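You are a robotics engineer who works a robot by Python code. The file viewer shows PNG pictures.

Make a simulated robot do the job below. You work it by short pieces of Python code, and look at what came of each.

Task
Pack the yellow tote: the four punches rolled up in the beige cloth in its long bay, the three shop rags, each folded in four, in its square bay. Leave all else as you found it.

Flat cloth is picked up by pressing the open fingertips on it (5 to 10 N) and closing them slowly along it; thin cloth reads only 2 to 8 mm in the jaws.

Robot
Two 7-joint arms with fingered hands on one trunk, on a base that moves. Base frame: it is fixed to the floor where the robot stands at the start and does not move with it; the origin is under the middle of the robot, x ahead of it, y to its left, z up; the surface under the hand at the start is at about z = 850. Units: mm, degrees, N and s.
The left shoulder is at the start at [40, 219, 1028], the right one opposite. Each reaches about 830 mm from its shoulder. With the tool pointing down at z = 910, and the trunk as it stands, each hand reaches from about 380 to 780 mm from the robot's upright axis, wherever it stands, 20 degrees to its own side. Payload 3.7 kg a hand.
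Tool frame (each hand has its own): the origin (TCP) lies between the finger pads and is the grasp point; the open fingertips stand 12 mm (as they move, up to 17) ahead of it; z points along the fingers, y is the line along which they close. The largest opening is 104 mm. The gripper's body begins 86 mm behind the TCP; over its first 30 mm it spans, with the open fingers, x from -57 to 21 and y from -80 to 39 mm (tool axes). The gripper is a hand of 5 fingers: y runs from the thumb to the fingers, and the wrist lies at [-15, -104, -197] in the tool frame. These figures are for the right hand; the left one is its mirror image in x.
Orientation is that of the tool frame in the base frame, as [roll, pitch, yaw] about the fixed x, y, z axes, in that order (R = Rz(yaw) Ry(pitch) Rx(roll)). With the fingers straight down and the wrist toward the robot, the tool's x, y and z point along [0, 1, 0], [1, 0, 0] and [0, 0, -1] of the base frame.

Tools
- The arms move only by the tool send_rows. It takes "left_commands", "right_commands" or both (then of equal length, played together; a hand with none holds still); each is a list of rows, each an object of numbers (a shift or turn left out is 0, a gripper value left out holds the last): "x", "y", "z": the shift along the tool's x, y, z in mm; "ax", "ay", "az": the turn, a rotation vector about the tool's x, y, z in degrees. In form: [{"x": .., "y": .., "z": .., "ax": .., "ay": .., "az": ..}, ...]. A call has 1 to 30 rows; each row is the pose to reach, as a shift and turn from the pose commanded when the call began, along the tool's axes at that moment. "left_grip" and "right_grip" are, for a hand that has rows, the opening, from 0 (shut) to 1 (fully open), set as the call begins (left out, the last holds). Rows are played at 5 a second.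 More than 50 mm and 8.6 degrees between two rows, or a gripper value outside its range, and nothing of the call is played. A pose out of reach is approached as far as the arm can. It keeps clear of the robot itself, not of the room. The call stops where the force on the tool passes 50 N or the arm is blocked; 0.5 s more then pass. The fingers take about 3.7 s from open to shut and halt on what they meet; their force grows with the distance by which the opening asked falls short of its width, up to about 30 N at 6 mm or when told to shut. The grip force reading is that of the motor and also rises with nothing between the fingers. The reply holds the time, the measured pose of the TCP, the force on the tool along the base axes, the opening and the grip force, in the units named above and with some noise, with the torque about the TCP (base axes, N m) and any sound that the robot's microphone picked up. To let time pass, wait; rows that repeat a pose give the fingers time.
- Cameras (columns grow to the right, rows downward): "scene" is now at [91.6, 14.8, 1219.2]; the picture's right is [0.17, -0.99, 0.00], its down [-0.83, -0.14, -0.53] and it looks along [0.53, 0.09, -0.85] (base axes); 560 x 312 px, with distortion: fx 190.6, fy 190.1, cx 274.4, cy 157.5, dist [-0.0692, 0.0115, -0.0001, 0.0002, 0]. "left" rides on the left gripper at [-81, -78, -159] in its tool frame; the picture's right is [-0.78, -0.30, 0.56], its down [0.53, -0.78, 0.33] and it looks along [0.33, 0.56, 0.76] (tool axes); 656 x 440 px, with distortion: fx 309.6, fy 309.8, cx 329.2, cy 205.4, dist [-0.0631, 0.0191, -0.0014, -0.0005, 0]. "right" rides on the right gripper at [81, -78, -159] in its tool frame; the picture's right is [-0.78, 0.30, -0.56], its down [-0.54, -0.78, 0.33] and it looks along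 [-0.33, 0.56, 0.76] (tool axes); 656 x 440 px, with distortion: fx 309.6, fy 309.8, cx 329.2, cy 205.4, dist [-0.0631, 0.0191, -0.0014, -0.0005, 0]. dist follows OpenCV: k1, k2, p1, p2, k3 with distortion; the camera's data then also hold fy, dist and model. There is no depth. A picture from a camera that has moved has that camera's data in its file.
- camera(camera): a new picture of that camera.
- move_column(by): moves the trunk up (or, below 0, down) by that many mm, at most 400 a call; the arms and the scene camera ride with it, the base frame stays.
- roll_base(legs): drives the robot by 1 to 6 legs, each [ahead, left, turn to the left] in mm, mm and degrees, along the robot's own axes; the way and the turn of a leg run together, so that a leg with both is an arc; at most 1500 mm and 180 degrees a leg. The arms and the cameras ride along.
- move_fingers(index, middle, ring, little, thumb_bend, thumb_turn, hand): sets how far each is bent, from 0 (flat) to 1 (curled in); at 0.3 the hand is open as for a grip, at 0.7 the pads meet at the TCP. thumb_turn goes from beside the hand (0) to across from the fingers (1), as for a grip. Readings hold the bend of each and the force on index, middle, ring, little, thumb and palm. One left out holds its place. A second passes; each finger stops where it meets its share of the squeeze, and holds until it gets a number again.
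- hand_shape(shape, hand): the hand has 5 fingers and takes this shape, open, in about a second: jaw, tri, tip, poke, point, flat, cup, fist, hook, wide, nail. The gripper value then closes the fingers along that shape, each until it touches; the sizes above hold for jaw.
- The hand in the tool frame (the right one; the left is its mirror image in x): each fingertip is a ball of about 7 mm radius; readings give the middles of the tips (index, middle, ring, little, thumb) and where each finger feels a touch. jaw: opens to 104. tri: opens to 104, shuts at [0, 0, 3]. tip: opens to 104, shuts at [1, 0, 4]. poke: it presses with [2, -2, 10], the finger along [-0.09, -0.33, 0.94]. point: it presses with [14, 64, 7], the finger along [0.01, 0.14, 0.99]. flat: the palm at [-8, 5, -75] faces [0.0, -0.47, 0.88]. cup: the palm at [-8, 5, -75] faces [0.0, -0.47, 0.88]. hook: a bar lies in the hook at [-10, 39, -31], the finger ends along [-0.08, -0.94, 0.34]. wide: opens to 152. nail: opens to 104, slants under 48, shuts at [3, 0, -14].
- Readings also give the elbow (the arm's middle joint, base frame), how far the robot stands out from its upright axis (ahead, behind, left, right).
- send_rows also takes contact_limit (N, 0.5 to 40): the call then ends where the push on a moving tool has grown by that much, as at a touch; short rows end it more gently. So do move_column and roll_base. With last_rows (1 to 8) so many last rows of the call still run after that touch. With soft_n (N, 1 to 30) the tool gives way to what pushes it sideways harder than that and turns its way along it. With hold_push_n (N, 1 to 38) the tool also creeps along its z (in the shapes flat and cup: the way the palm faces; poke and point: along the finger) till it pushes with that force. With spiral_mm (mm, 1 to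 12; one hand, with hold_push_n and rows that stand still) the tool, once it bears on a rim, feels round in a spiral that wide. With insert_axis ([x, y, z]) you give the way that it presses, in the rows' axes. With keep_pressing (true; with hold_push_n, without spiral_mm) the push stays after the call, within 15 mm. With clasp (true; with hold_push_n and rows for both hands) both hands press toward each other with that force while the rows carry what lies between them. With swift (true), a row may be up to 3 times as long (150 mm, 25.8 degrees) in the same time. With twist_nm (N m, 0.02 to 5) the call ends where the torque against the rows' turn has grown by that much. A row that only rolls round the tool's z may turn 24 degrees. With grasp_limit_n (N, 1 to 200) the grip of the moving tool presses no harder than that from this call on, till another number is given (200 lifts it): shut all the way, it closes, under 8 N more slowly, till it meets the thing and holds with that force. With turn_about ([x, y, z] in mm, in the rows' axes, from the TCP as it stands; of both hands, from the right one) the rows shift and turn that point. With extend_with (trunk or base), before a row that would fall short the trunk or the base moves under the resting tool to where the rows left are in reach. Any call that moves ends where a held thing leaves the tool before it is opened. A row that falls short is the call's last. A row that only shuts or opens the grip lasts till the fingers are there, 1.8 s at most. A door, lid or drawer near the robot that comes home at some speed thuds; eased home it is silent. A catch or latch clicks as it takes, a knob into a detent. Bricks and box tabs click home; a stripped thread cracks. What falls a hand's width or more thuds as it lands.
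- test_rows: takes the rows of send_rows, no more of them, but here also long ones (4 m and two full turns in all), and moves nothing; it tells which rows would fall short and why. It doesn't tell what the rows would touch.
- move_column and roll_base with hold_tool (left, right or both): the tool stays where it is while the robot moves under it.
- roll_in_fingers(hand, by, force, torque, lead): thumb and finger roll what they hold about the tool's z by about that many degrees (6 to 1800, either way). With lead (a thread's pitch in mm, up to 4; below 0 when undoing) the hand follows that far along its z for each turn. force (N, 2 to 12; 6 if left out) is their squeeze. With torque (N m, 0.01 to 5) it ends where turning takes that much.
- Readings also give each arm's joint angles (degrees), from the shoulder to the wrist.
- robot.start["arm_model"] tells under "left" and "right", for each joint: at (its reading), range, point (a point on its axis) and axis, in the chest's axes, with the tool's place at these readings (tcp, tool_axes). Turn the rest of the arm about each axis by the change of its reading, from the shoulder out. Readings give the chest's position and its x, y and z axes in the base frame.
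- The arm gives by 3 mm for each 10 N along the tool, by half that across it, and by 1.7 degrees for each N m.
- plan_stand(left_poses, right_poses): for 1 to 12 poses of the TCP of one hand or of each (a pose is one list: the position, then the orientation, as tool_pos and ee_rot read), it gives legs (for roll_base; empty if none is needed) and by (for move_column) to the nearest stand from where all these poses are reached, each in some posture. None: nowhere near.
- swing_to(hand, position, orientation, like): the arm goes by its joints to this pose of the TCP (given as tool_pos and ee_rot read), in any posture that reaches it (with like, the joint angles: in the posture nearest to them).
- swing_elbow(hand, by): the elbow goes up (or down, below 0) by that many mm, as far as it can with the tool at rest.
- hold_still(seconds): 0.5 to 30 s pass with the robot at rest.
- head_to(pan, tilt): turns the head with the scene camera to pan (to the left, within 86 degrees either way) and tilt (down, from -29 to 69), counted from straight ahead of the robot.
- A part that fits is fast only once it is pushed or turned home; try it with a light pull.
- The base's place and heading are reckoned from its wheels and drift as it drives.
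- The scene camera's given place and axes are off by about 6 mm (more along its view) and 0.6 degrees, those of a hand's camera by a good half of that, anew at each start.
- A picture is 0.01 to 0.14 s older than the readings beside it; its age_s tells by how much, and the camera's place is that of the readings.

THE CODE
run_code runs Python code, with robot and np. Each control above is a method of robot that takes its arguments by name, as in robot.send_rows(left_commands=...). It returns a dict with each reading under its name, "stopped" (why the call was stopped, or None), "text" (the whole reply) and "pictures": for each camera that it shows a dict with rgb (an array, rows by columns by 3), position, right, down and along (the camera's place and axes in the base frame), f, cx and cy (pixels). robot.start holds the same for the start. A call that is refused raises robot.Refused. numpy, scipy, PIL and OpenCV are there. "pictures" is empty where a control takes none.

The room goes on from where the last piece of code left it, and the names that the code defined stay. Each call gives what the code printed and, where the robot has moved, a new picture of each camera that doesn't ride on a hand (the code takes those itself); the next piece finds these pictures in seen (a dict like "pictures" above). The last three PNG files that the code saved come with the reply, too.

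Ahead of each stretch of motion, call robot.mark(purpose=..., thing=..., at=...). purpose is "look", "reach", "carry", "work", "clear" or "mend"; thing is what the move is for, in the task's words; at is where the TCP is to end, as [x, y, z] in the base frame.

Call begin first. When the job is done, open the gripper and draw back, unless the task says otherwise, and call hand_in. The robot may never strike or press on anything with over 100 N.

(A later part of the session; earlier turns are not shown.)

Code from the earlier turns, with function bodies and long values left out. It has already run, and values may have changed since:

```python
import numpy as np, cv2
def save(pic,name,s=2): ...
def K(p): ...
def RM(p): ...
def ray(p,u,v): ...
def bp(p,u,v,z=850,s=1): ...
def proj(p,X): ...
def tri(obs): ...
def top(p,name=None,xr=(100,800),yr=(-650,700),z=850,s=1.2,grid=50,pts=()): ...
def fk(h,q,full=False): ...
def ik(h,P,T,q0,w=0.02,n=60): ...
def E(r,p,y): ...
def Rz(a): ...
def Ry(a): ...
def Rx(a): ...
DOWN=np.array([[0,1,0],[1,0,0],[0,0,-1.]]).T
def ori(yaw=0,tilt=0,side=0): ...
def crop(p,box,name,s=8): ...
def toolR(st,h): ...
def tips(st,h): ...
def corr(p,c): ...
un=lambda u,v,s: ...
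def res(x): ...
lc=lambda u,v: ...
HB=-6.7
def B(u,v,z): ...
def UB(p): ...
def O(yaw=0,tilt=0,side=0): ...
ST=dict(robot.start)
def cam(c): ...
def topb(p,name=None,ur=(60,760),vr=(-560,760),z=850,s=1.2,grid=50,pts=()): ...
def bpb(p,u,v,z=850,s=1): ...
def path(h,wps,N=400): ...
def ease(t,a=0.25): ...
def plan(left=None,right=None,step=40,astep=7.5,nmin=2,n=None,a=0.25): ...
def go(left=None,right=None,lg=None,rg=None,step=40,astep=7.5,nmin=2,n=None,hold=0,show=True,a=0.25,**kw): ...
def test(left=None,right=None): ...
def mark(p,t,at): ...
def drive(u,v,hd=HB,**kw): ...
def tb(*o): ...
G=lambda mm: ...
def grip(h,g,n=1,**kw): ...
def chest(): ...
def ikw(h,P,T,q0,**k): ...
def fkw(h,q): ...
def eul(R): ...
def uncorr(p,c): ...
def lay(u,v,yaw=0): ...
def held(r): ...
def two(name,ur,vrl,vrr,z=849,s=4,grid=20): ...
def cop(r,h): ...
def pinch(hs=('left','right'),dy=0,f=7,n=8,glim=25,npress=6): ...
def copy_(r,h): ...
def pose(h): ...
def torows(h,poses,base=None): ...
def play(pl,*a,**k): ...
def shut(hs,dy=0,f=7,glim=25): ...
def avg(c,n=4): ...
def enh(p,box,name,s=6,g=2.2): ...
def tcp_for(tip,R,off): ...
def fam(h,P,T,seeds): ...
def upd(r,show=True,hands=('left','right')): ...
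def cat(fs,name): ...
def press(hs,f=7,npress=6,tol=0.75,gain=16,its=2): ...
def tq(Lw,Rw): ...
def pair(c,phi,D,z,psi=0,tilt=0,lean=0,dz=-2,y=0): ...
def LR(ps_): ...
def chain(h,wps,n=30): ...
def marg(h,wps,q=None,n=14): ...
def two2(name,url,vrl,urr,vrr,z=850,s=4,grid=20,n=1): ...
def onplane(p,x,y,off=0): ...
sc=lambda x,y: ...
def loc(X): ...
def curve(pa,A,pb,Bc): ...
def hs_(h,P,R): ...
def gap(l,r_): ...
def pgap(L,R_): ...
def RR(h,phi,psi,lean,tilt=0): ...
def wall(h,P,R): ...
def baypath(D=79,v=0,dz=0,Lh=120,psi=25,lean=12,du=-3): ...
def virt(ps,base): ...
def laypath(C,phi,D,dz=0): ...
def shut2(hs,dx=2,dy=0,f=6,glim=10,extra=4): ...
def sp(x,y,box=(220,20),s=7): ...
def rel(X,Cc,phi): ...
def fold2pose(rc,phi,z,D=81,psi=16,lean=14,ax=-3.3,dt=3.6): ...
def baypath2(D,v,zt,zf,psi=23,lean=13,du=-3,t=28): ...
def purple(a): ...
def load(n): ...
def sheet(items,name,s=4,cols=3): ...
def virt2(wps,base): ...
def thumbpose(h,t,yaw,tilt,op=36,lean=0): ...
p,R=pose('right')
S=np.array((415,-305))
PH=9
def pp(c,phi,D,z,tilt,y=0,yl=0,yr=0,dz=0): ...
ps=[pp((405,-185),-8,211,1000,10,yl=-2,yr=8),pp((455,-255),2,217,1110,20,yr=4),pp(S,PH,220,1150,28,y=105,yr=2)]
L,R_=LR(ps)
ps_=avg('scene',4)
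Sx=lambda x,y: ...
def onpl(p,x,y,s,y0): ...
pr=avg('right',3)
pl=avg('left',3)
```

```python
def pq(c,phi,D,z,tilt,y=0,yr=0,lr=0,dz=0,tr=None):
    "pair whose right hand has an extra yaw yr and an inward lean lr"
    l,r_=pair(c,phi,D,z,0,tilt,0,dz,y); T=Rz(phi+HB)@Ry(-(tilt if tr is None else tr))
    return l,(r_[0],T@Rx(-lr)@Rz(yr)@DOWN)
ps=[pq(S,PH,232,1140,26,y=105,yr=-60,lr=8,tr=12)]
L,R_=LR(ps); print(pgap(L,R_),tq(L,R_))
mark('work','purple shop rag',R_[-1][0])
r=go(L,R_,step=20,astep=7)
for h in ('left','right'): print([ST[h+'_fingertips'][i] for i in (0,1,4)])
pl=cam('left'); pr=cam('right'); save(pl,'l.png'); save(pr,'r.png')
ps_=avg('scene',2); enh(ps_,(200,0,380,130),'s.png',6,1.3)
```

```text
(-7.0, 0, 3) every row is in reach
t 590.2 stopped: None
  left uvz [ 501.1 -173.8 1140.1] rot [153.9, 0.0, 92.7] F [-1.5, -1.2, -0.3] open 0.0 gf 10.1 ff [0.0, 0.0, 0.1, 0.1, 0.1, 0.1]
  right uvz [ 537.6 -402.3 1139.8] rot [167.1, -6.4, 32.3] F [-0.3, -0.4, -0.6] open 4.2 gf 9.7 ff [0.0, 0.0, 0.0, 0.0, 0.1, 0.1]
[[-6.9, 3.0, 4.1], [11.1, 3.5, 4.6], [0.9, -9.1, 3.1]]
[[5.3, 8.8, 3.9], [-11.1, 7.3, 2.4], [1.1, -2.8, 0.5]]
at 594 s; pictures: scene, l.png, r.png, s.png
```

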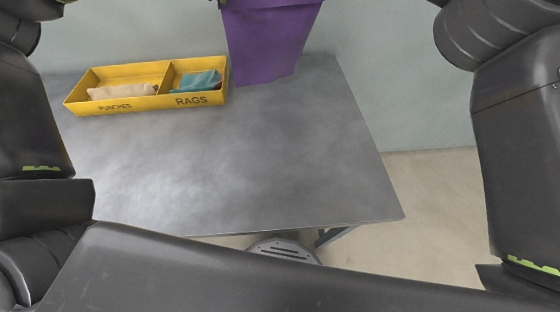

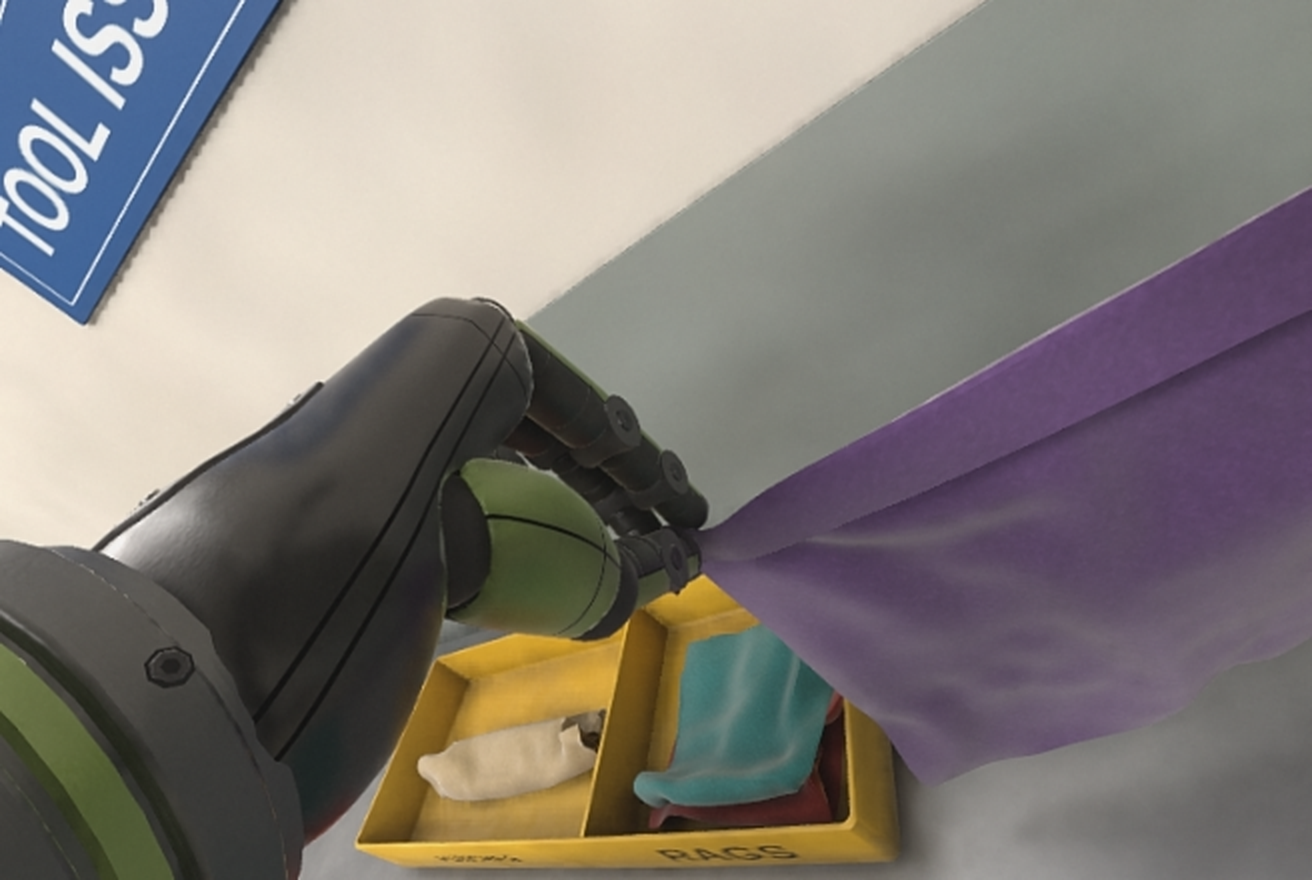

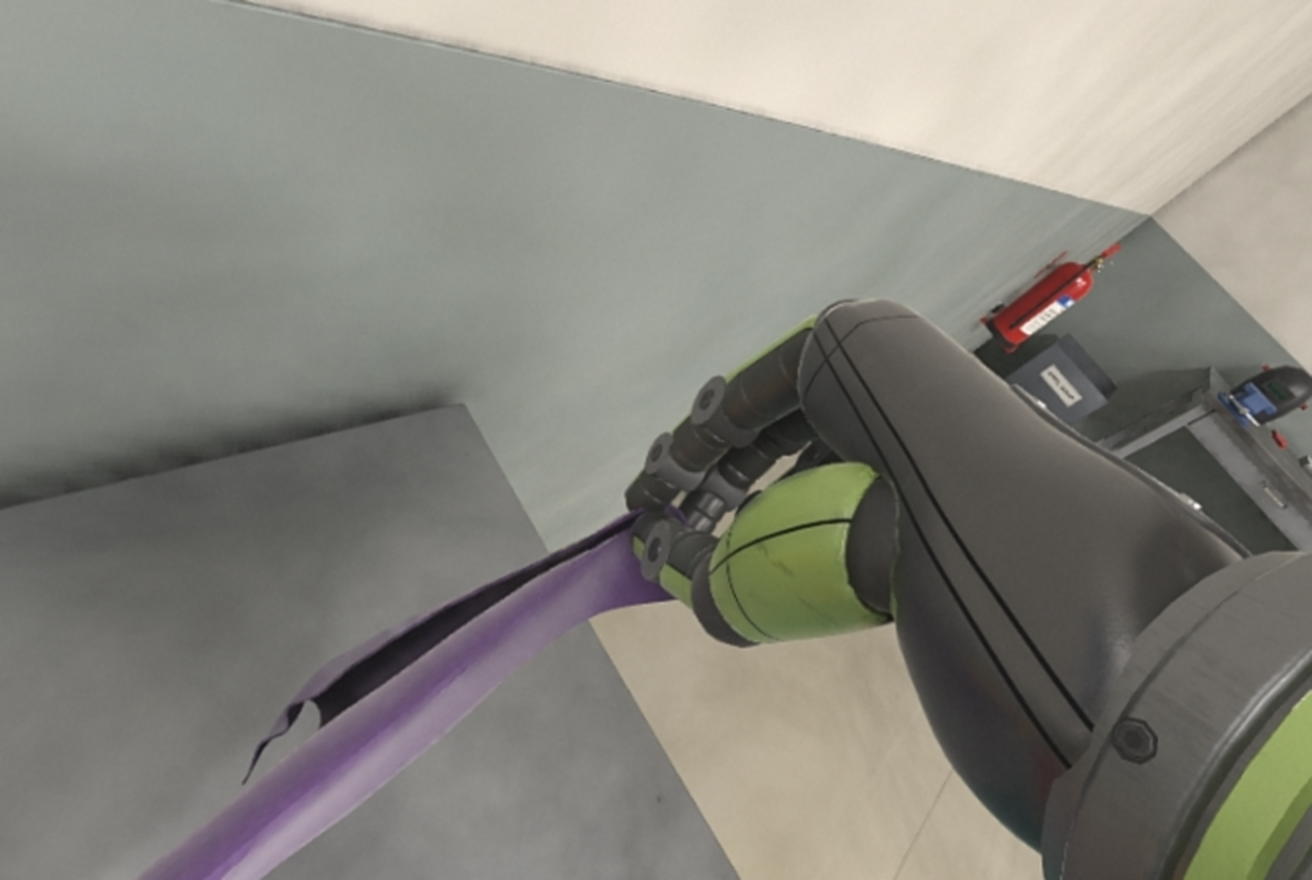

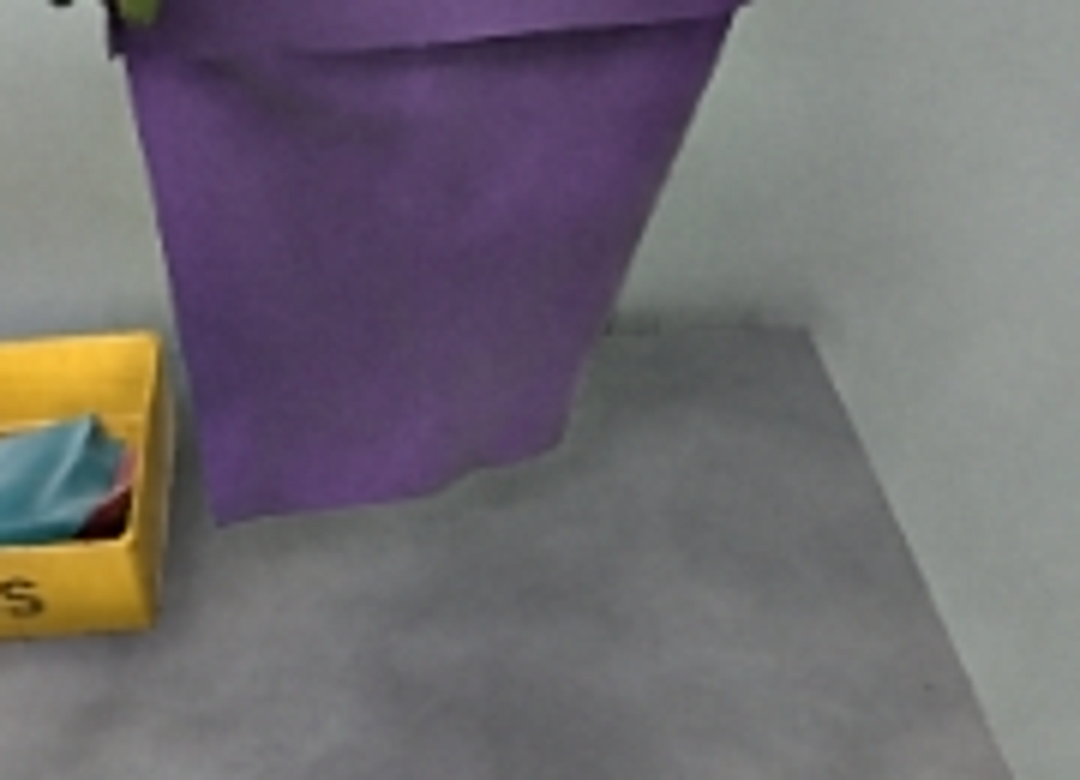

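```python
Dp=225
P1=[pq(S,PH,228,1128,28,y=140,yr=-25,lr=3,tr=20),pq(S,PH,Dp,1102,28,y=168,yr=0,tr=24)]
P2=[pq(S,PH,Dp,z,t,y=y) for y,z,t in ((150,1088,25),(118,1077,22),(80,1060,20),(20,1012,16),(-50,950,8),(-118,897,-2))]
P3=[pq(S,PH,Dp,z,t,y=y) for y,z,t in ((-122,885,-8),(-118,872,-14))]
L,R_=LR(P1+P2+P3); print(pgap(*LR(P1)),[gap(*p) for p in P1],tq(L,R_))
print(gap(pose('left'),pose('right')))
```

```text
(-1.4, 0, 3) [(26.2, 0, 0), (10.6, 0, 0)] every row is in reach
(1.6, 0, 3)
at 598 s; pictures: scene
```

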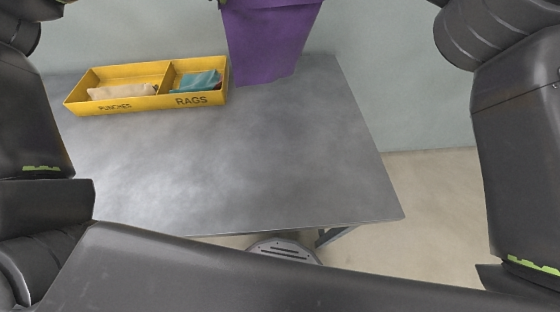

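```python
def lean_l(p,a,phi=PH):
    l,r_=p; Q=Rz(phi+HB); return (l[0],Q@Rx(-a)@Q.T@l[1]),r_
P1=[lean_l(pq(S,PH,231,1137,27,y=114,yr=-53,lr=5,tr=13),4),lean_l(pq(S,PH,228,1126,28,y=142,yr=-25,lr=2,tr=20),4),lean_l(pq(S,PH,Dp,1102,28,y=168,yr=0,tr=24),1)]
g=pgap(*LR(P1)); print(g); assert g[0]>1
mark('work','purple shop rag',P2[-1][1][0])
r=go(*LR(P1),step=15,astep=7,show=False)
r=go(*LR(P2[:4]),step=12,astep=4,a=0.12)
for h in ('left','right'): print([ST[h+'_fingertips'][i] for i in (0,1,4)])
pl=cam('left'); pr=cam('right'); save(pl,'l.png'); save(pr,'r.png')
ps_=avg('scene',2); enh(ps_,(200,10,380,140),'s.png',6,1.3)
```

```text
(1.7, 0, 3)
t 606.1 stopped: None
  left uvz [ 416.2 -191.1 1011.3] rot [163.7, -0.3, 92.4] F [-1.0, -0.7, -0.2] open 0.0 gf 9.6 ff [0.1, 0.0, 0.1, 0.1, 0.0, 0.0]
  right uvz [ 451.9 -413.  1012.6] rot [164.5, 0.3, 92.1] F [-0.4, -0.9, -0.6] open 4.2 gf 10.2 ff [0.1, 0.1, 0.0, 0.0, 0.0, 0.1]
[[-6.9, 3.0, 4.1], [11.1, 3.5, 4.6], [0.9, -9.1, 3.1]]
[[5.5, 8.2, 4.6], [-11.1, 7.3, 2.4], [-0.1, -2.2, 1.4]]
at 610 s; pictures: scene, l.png, r.png, s.png
```

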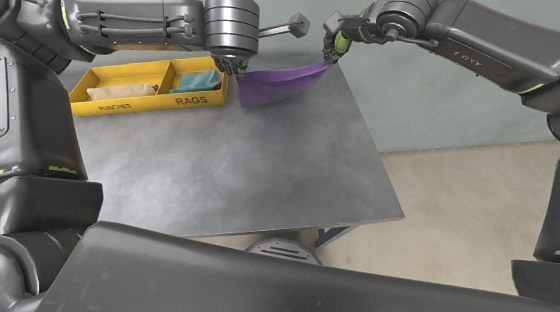

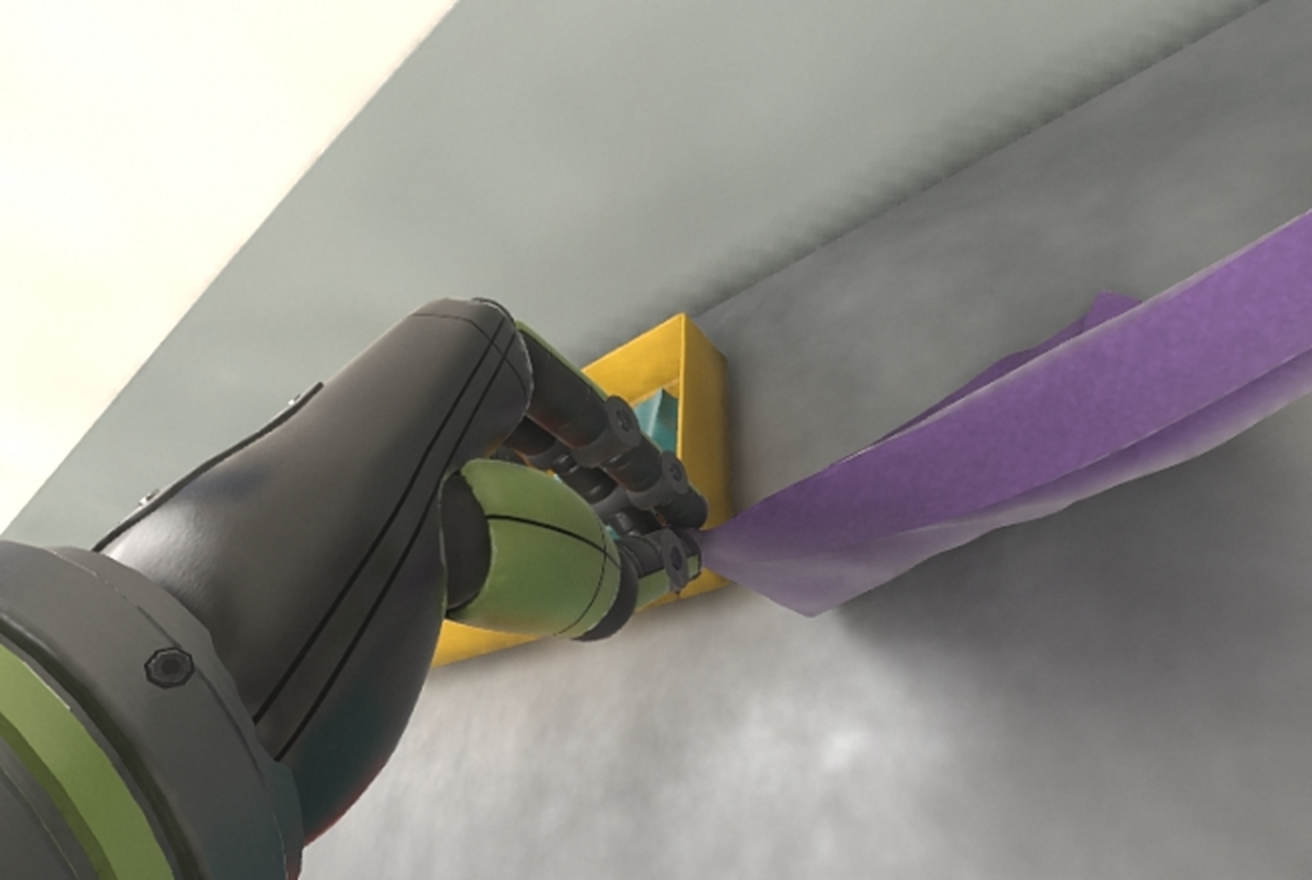

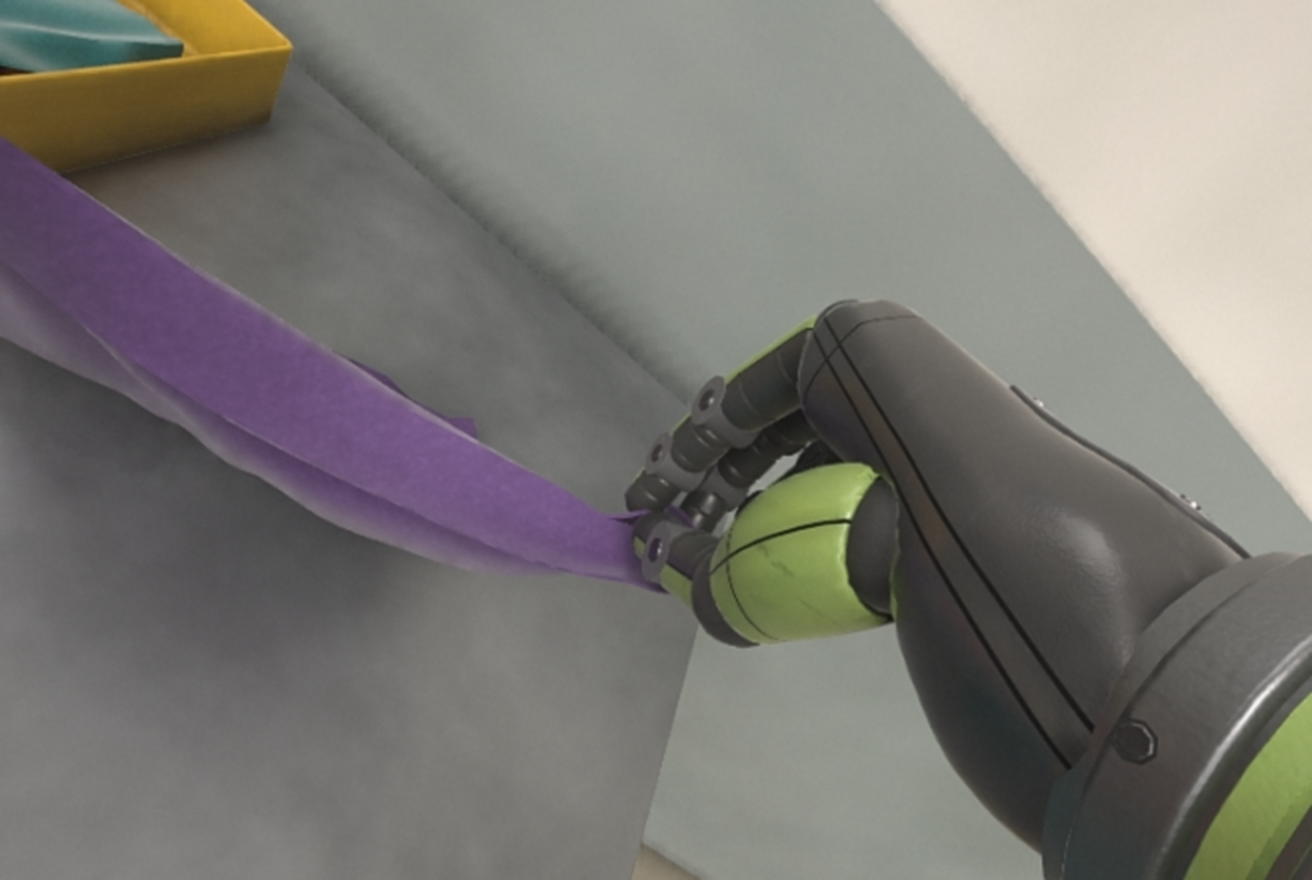

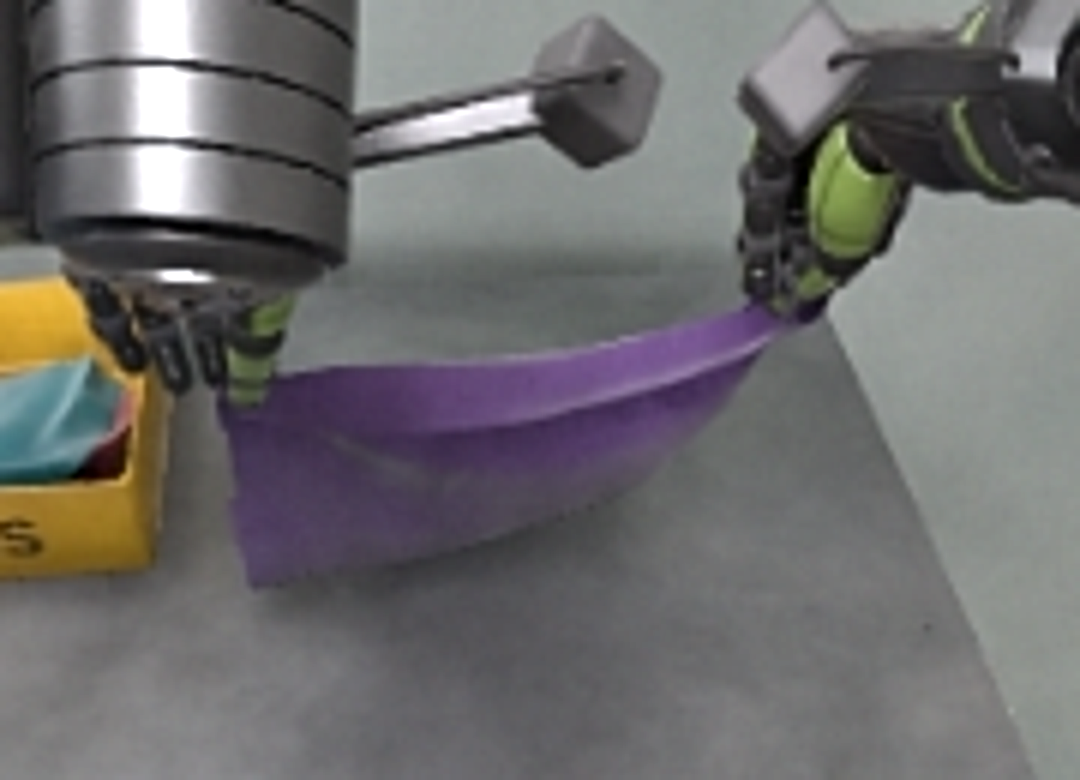

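```python
r=go(*LR(P2[4:]),step=14,astep=4,a=0.15)
for h in ('left','right'): print([ST[h+'_fingertips'][i] for i in (0,1,4)])
pl=cam('left'); pr=cam('right'); save(pl,'l.png'); save(pr,'r.png')
topb(pl,'_l.png',ur=(240,600),vr=(-480,-120),z=850,s=2,grid=20); topb(pr,'_r.png',ur=(240,600),vr=(-480,-120),z=850,s=2,grid=20); cat(['_l.png','_r.png'],'b.png')
```

```text
t 617.4 stopped: None
  left uvz [ 281.6 -212.6  897.4] rot [-178.0, 0.1, 92.4] F [0.1, -0.1, -0.2] open 0.0 gf 10.2 ff [0.1, 0.0, 0.0, 0.0, 0.0, 0.0]
  right uvz [ 316.4 -435.1  896.8] rot [-178.4, 0.0, 92.3] F [-0.3, -0.4, -0.1] open 4.2 gf 10.7 ff [0.0, 0.0, 0.0, 0.0, 0.0, 0.0]
[[-6.9, 3.0, 4.1], [11.1, 3.5, 4.6], [0.7, -8.3, 2.0]]
[[5.5, 8.2, 4.6], [-11.1, 7.3, 2.4], [-0.1, -2.2, 1.4]]
at 619 s; pictures: scene, l.png, r.png, b.png
```

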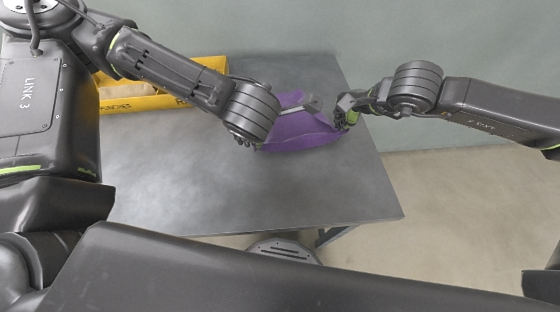

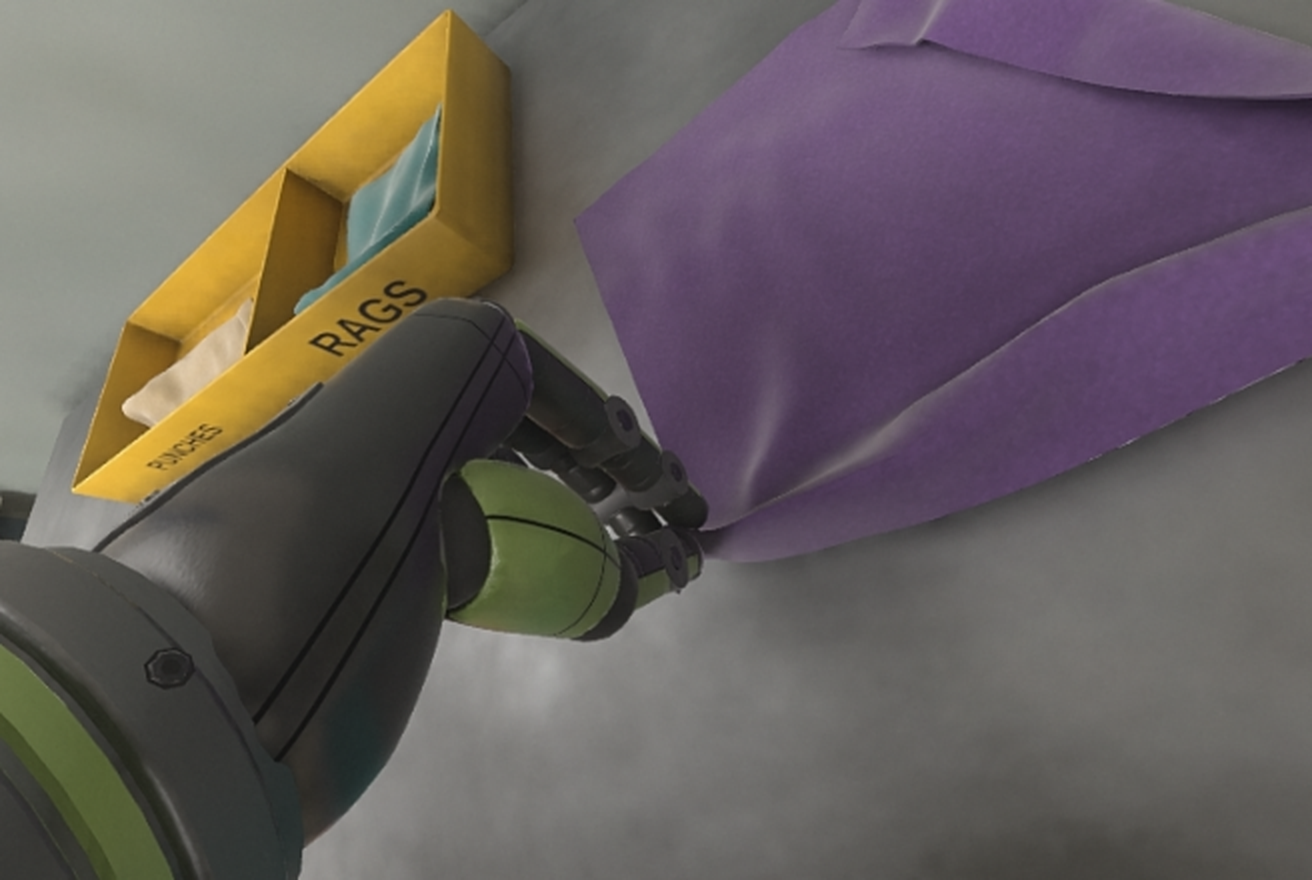

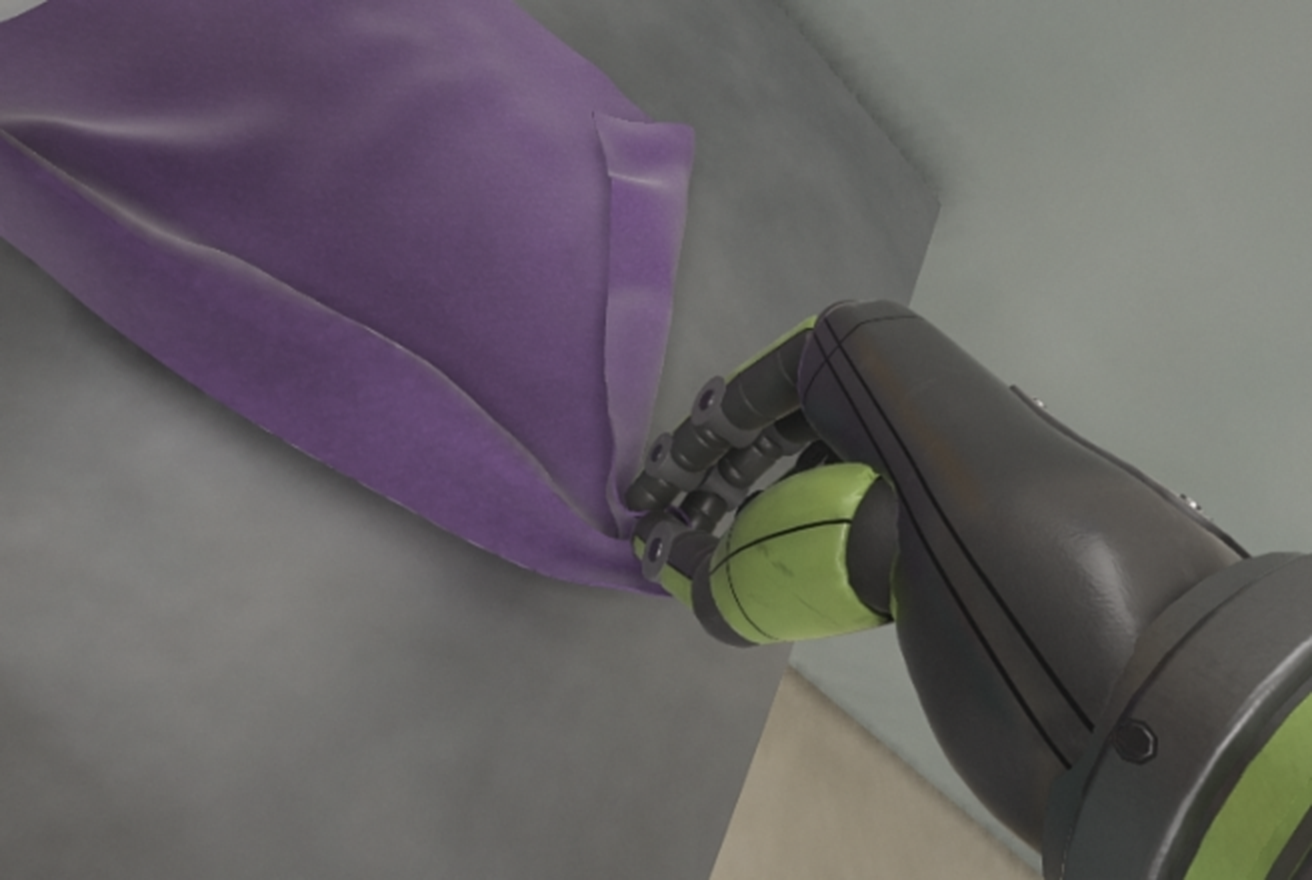

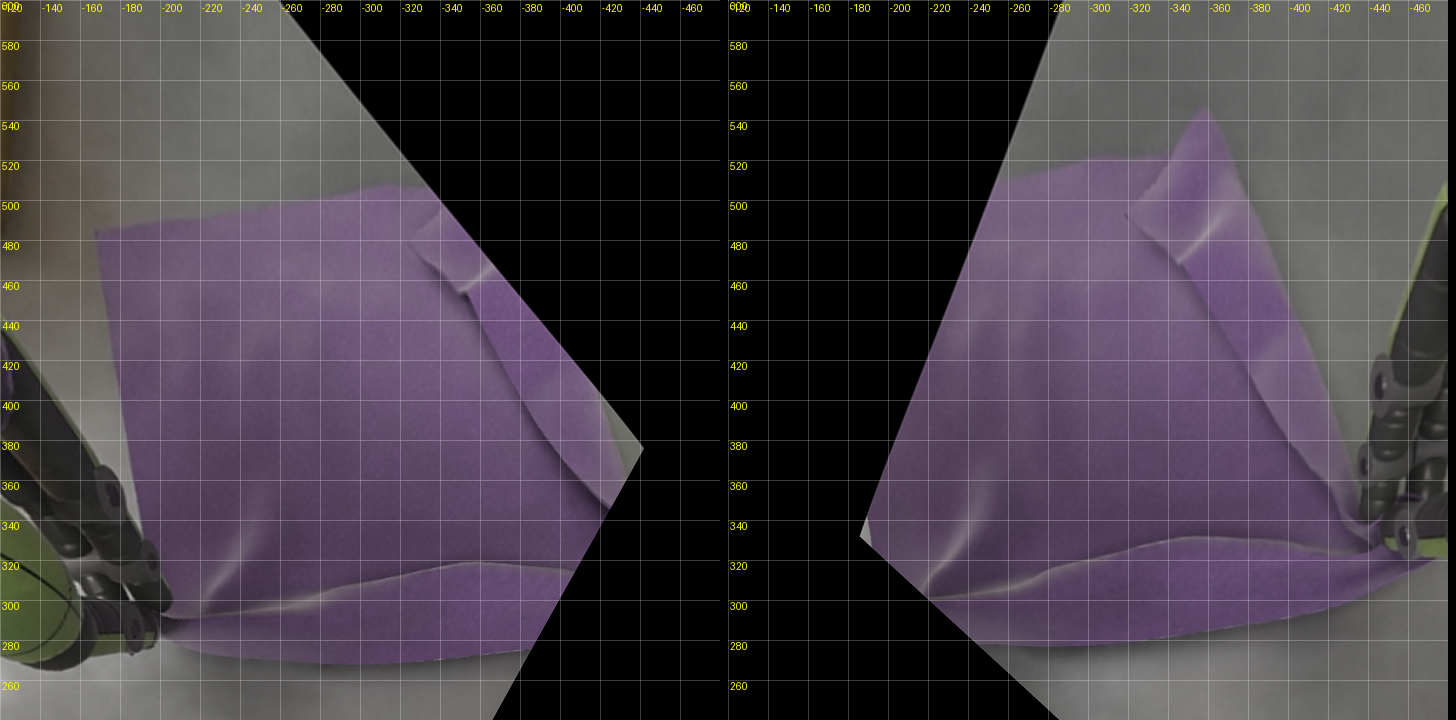

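```python
P3=[pq(S,PH,Dp+2,z,t,y=y) for y,z,t in ((-122,884,-9),(-122,870,-14))]
r=go(*LR(P3),step=7,astep=4,show=False)
P4=[pq(S,PH,Dp+4,z,t,y=y) for y,z,t in ((-127,870,-13),(-140,872,-10),(-150,884,-6))]
mark('clear','purple shop rag',P4[-1][1][0])
r=go(*LR(P4),lg=G(24),rg=G(24),n=9)
pl=cam('left'); pr=cam('right'); save(pl,'l.png'); save(pr,'r.png')
topb(pl,'_l.png',ur=(220,600),vr=(-500,-120),z=850,s=2,grid=20); topb(pr,'_r.png',ur=(220,600),vr=(-500,-120),z=850,s=2,grid=20); cat(['_l.png','_r.png'],'b.png')
```

```text
t 626.3 stopped: None
  left uvz [ 249.4 -216.1  883.6] rot [-174.0, -0.2, 92.1] F [0.2, -0.3, -0.5] open 23.8 gf 0.0 ff [0.1, 0.1, 0.0, 0.1, 0.0, 0.0]
  right uvz [ 284.6 -442.2  884.5] rot [-173.9, -0.2, 92.3] F [-0.6, -0.3, 0.3] open 25.2 gf 0.1 ff [0.0, 0.0, 0.1, 0.1, 0.0, 0.1]
at 626 s; pictures: scene, l.png, r.png, b.png
```

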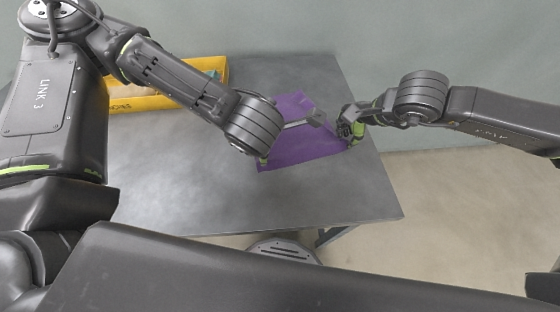

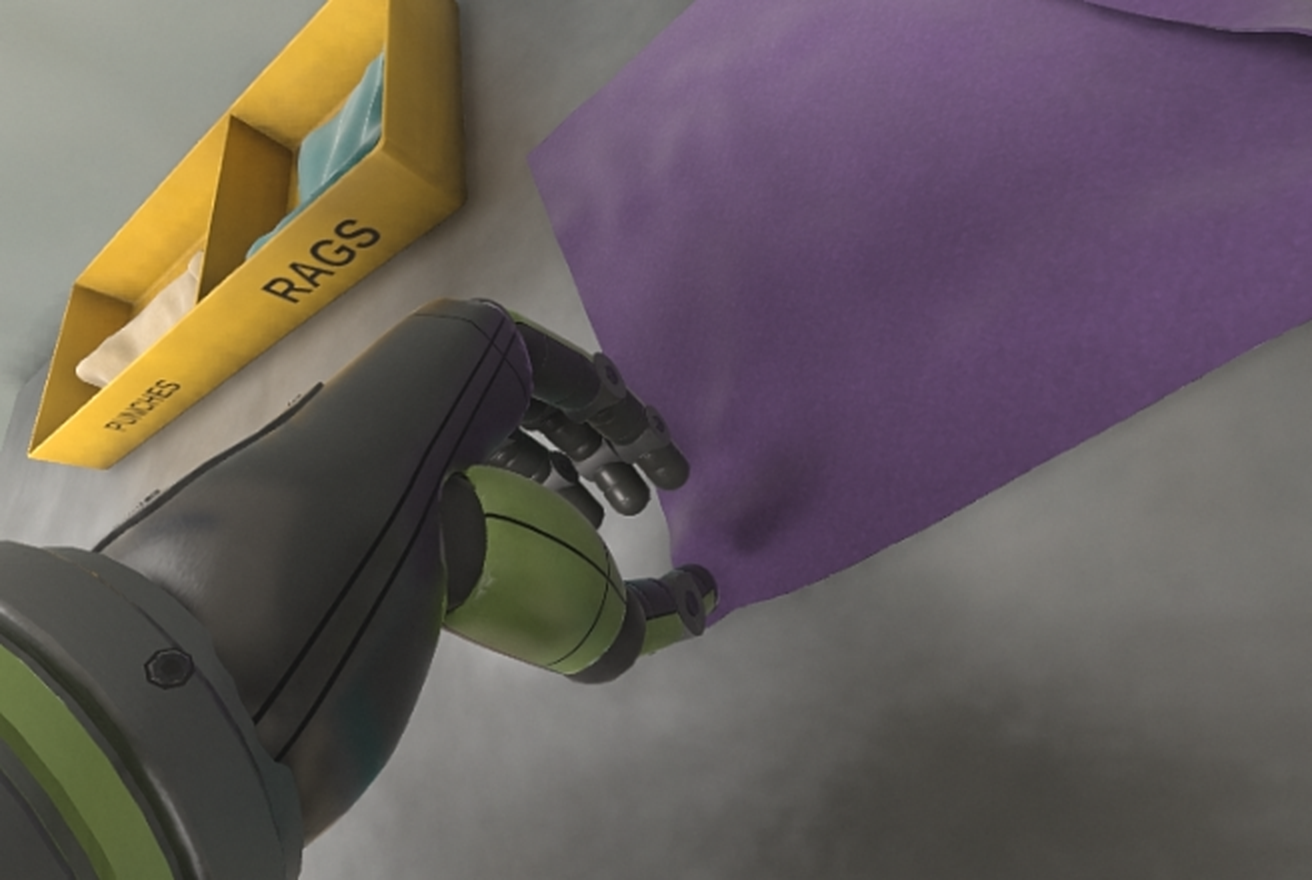

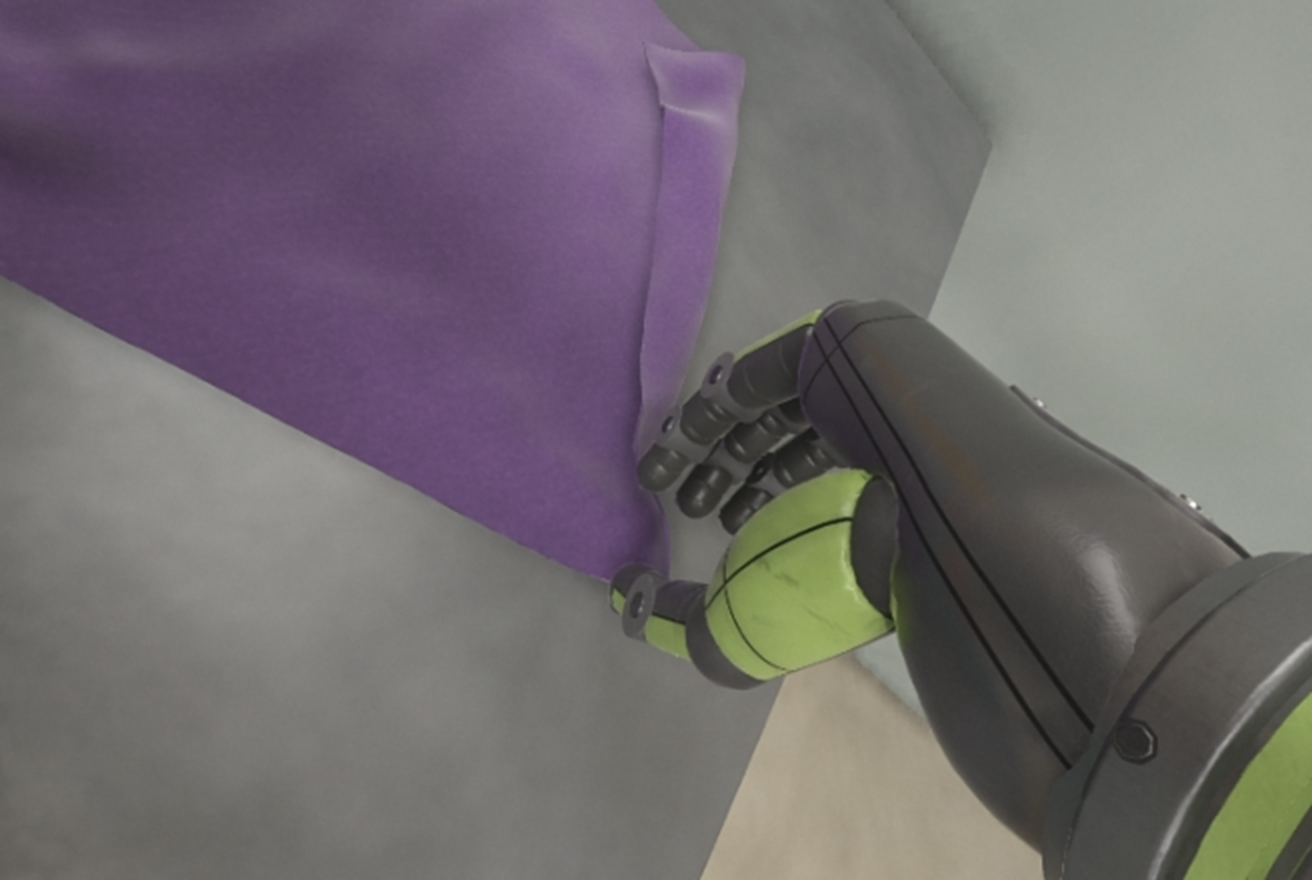

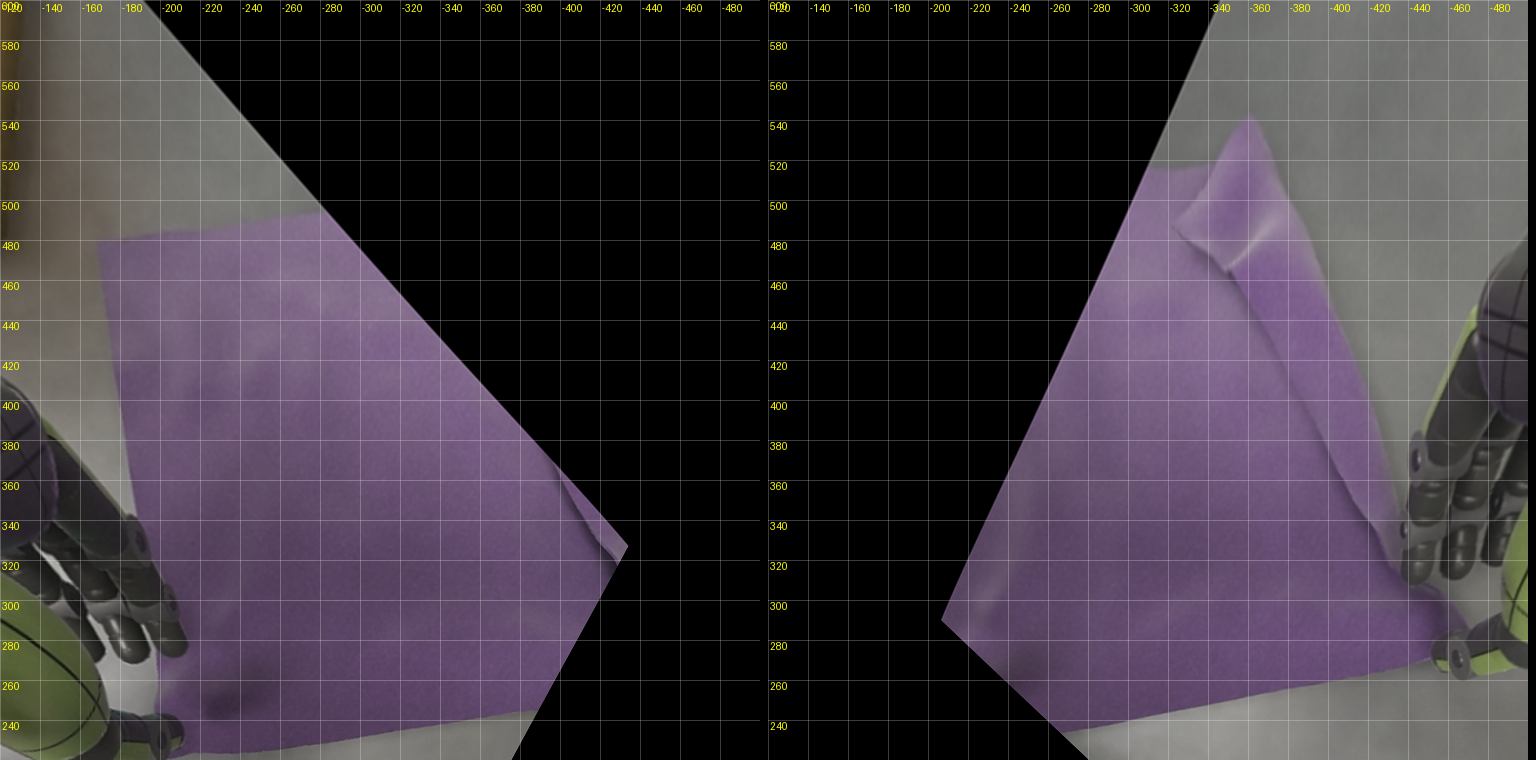

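```python
Rr=RR('right',14,0,3,0.5)
Lw=[(B(250,-190,905),RR('left',9,0,0,-3)),(B(290,-120,915),RR('left',9,0,4,0))]
Rw=[(B(320,-425,905),RR('right',10,0,0,-3)),(B(400,-330,900),Rr),(B(413,-310,875),Rr),(B(414,-311,863),Rr)]
g=pgap(Lw,Rw); print(g,tq(Lw,Rw)); assert g[0]>4
mark('mend','purple shop rag',B(462,-447,863))
r=go(Lw,Rw,lg=G(50),rg=G(50),step=18,astep=6)
pr=avg('right',2); save(pr,'r.png'); topb(pr,'b.png',ur=(330,580),vr=(-480,-240),z=850,s=3.5,grid=20,pts=[UB(t) for t in tips(ST,'right')]); print([UB(t) for t in tips(ST,'right')])
```

```text
(13.3, 0, 0) left hand would fall short: row 3, 4, 5, 6 (row 3: joint 4 at its end (1 is at the shoulder); short by 23.0 mm and 2.0 degrees; the last pose is in reach with the trunk moved by -150.0 mm; with extend_with the robot looks for a place from which the rows are in reach)
t 628.1 stopped: None
  left uvz [ 250.5 -192.5  904.5] rot [-176.8, 0.0, 92.6] F [-0.1, -0.3, -0.2] open 48.4 gf 0.1 ff [0.0, 0.1, 0.1, 0.0, 0.0, 0.0]
  right uvz [ 343.3 -404.3  904.9] rot [-178.2, -0.1, 94.2] F [-0.5, -0.3, 0.0] open 49.0 gf 0.0 ff [0.0, 0.1, 0.0, 0.0, 0.1, 0.1]
  !! left hand out of reach, approached as far as the arm can : row 7 (row 7: joint 4 at its end (1 is at the shoulder); short by 8.0 mm and 1.0 degrees)
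[array([ 373.9, -392.6,  899.4]), array([ 376. , -408.7,  899.6]), array([ 379.9, -425.4,  904.5]), array([ 385.1, -439.6,  915.8]), array([ 310.6, -410.5,  903.1])]
at 628 s; pictures: scene, r.png, b.png
```

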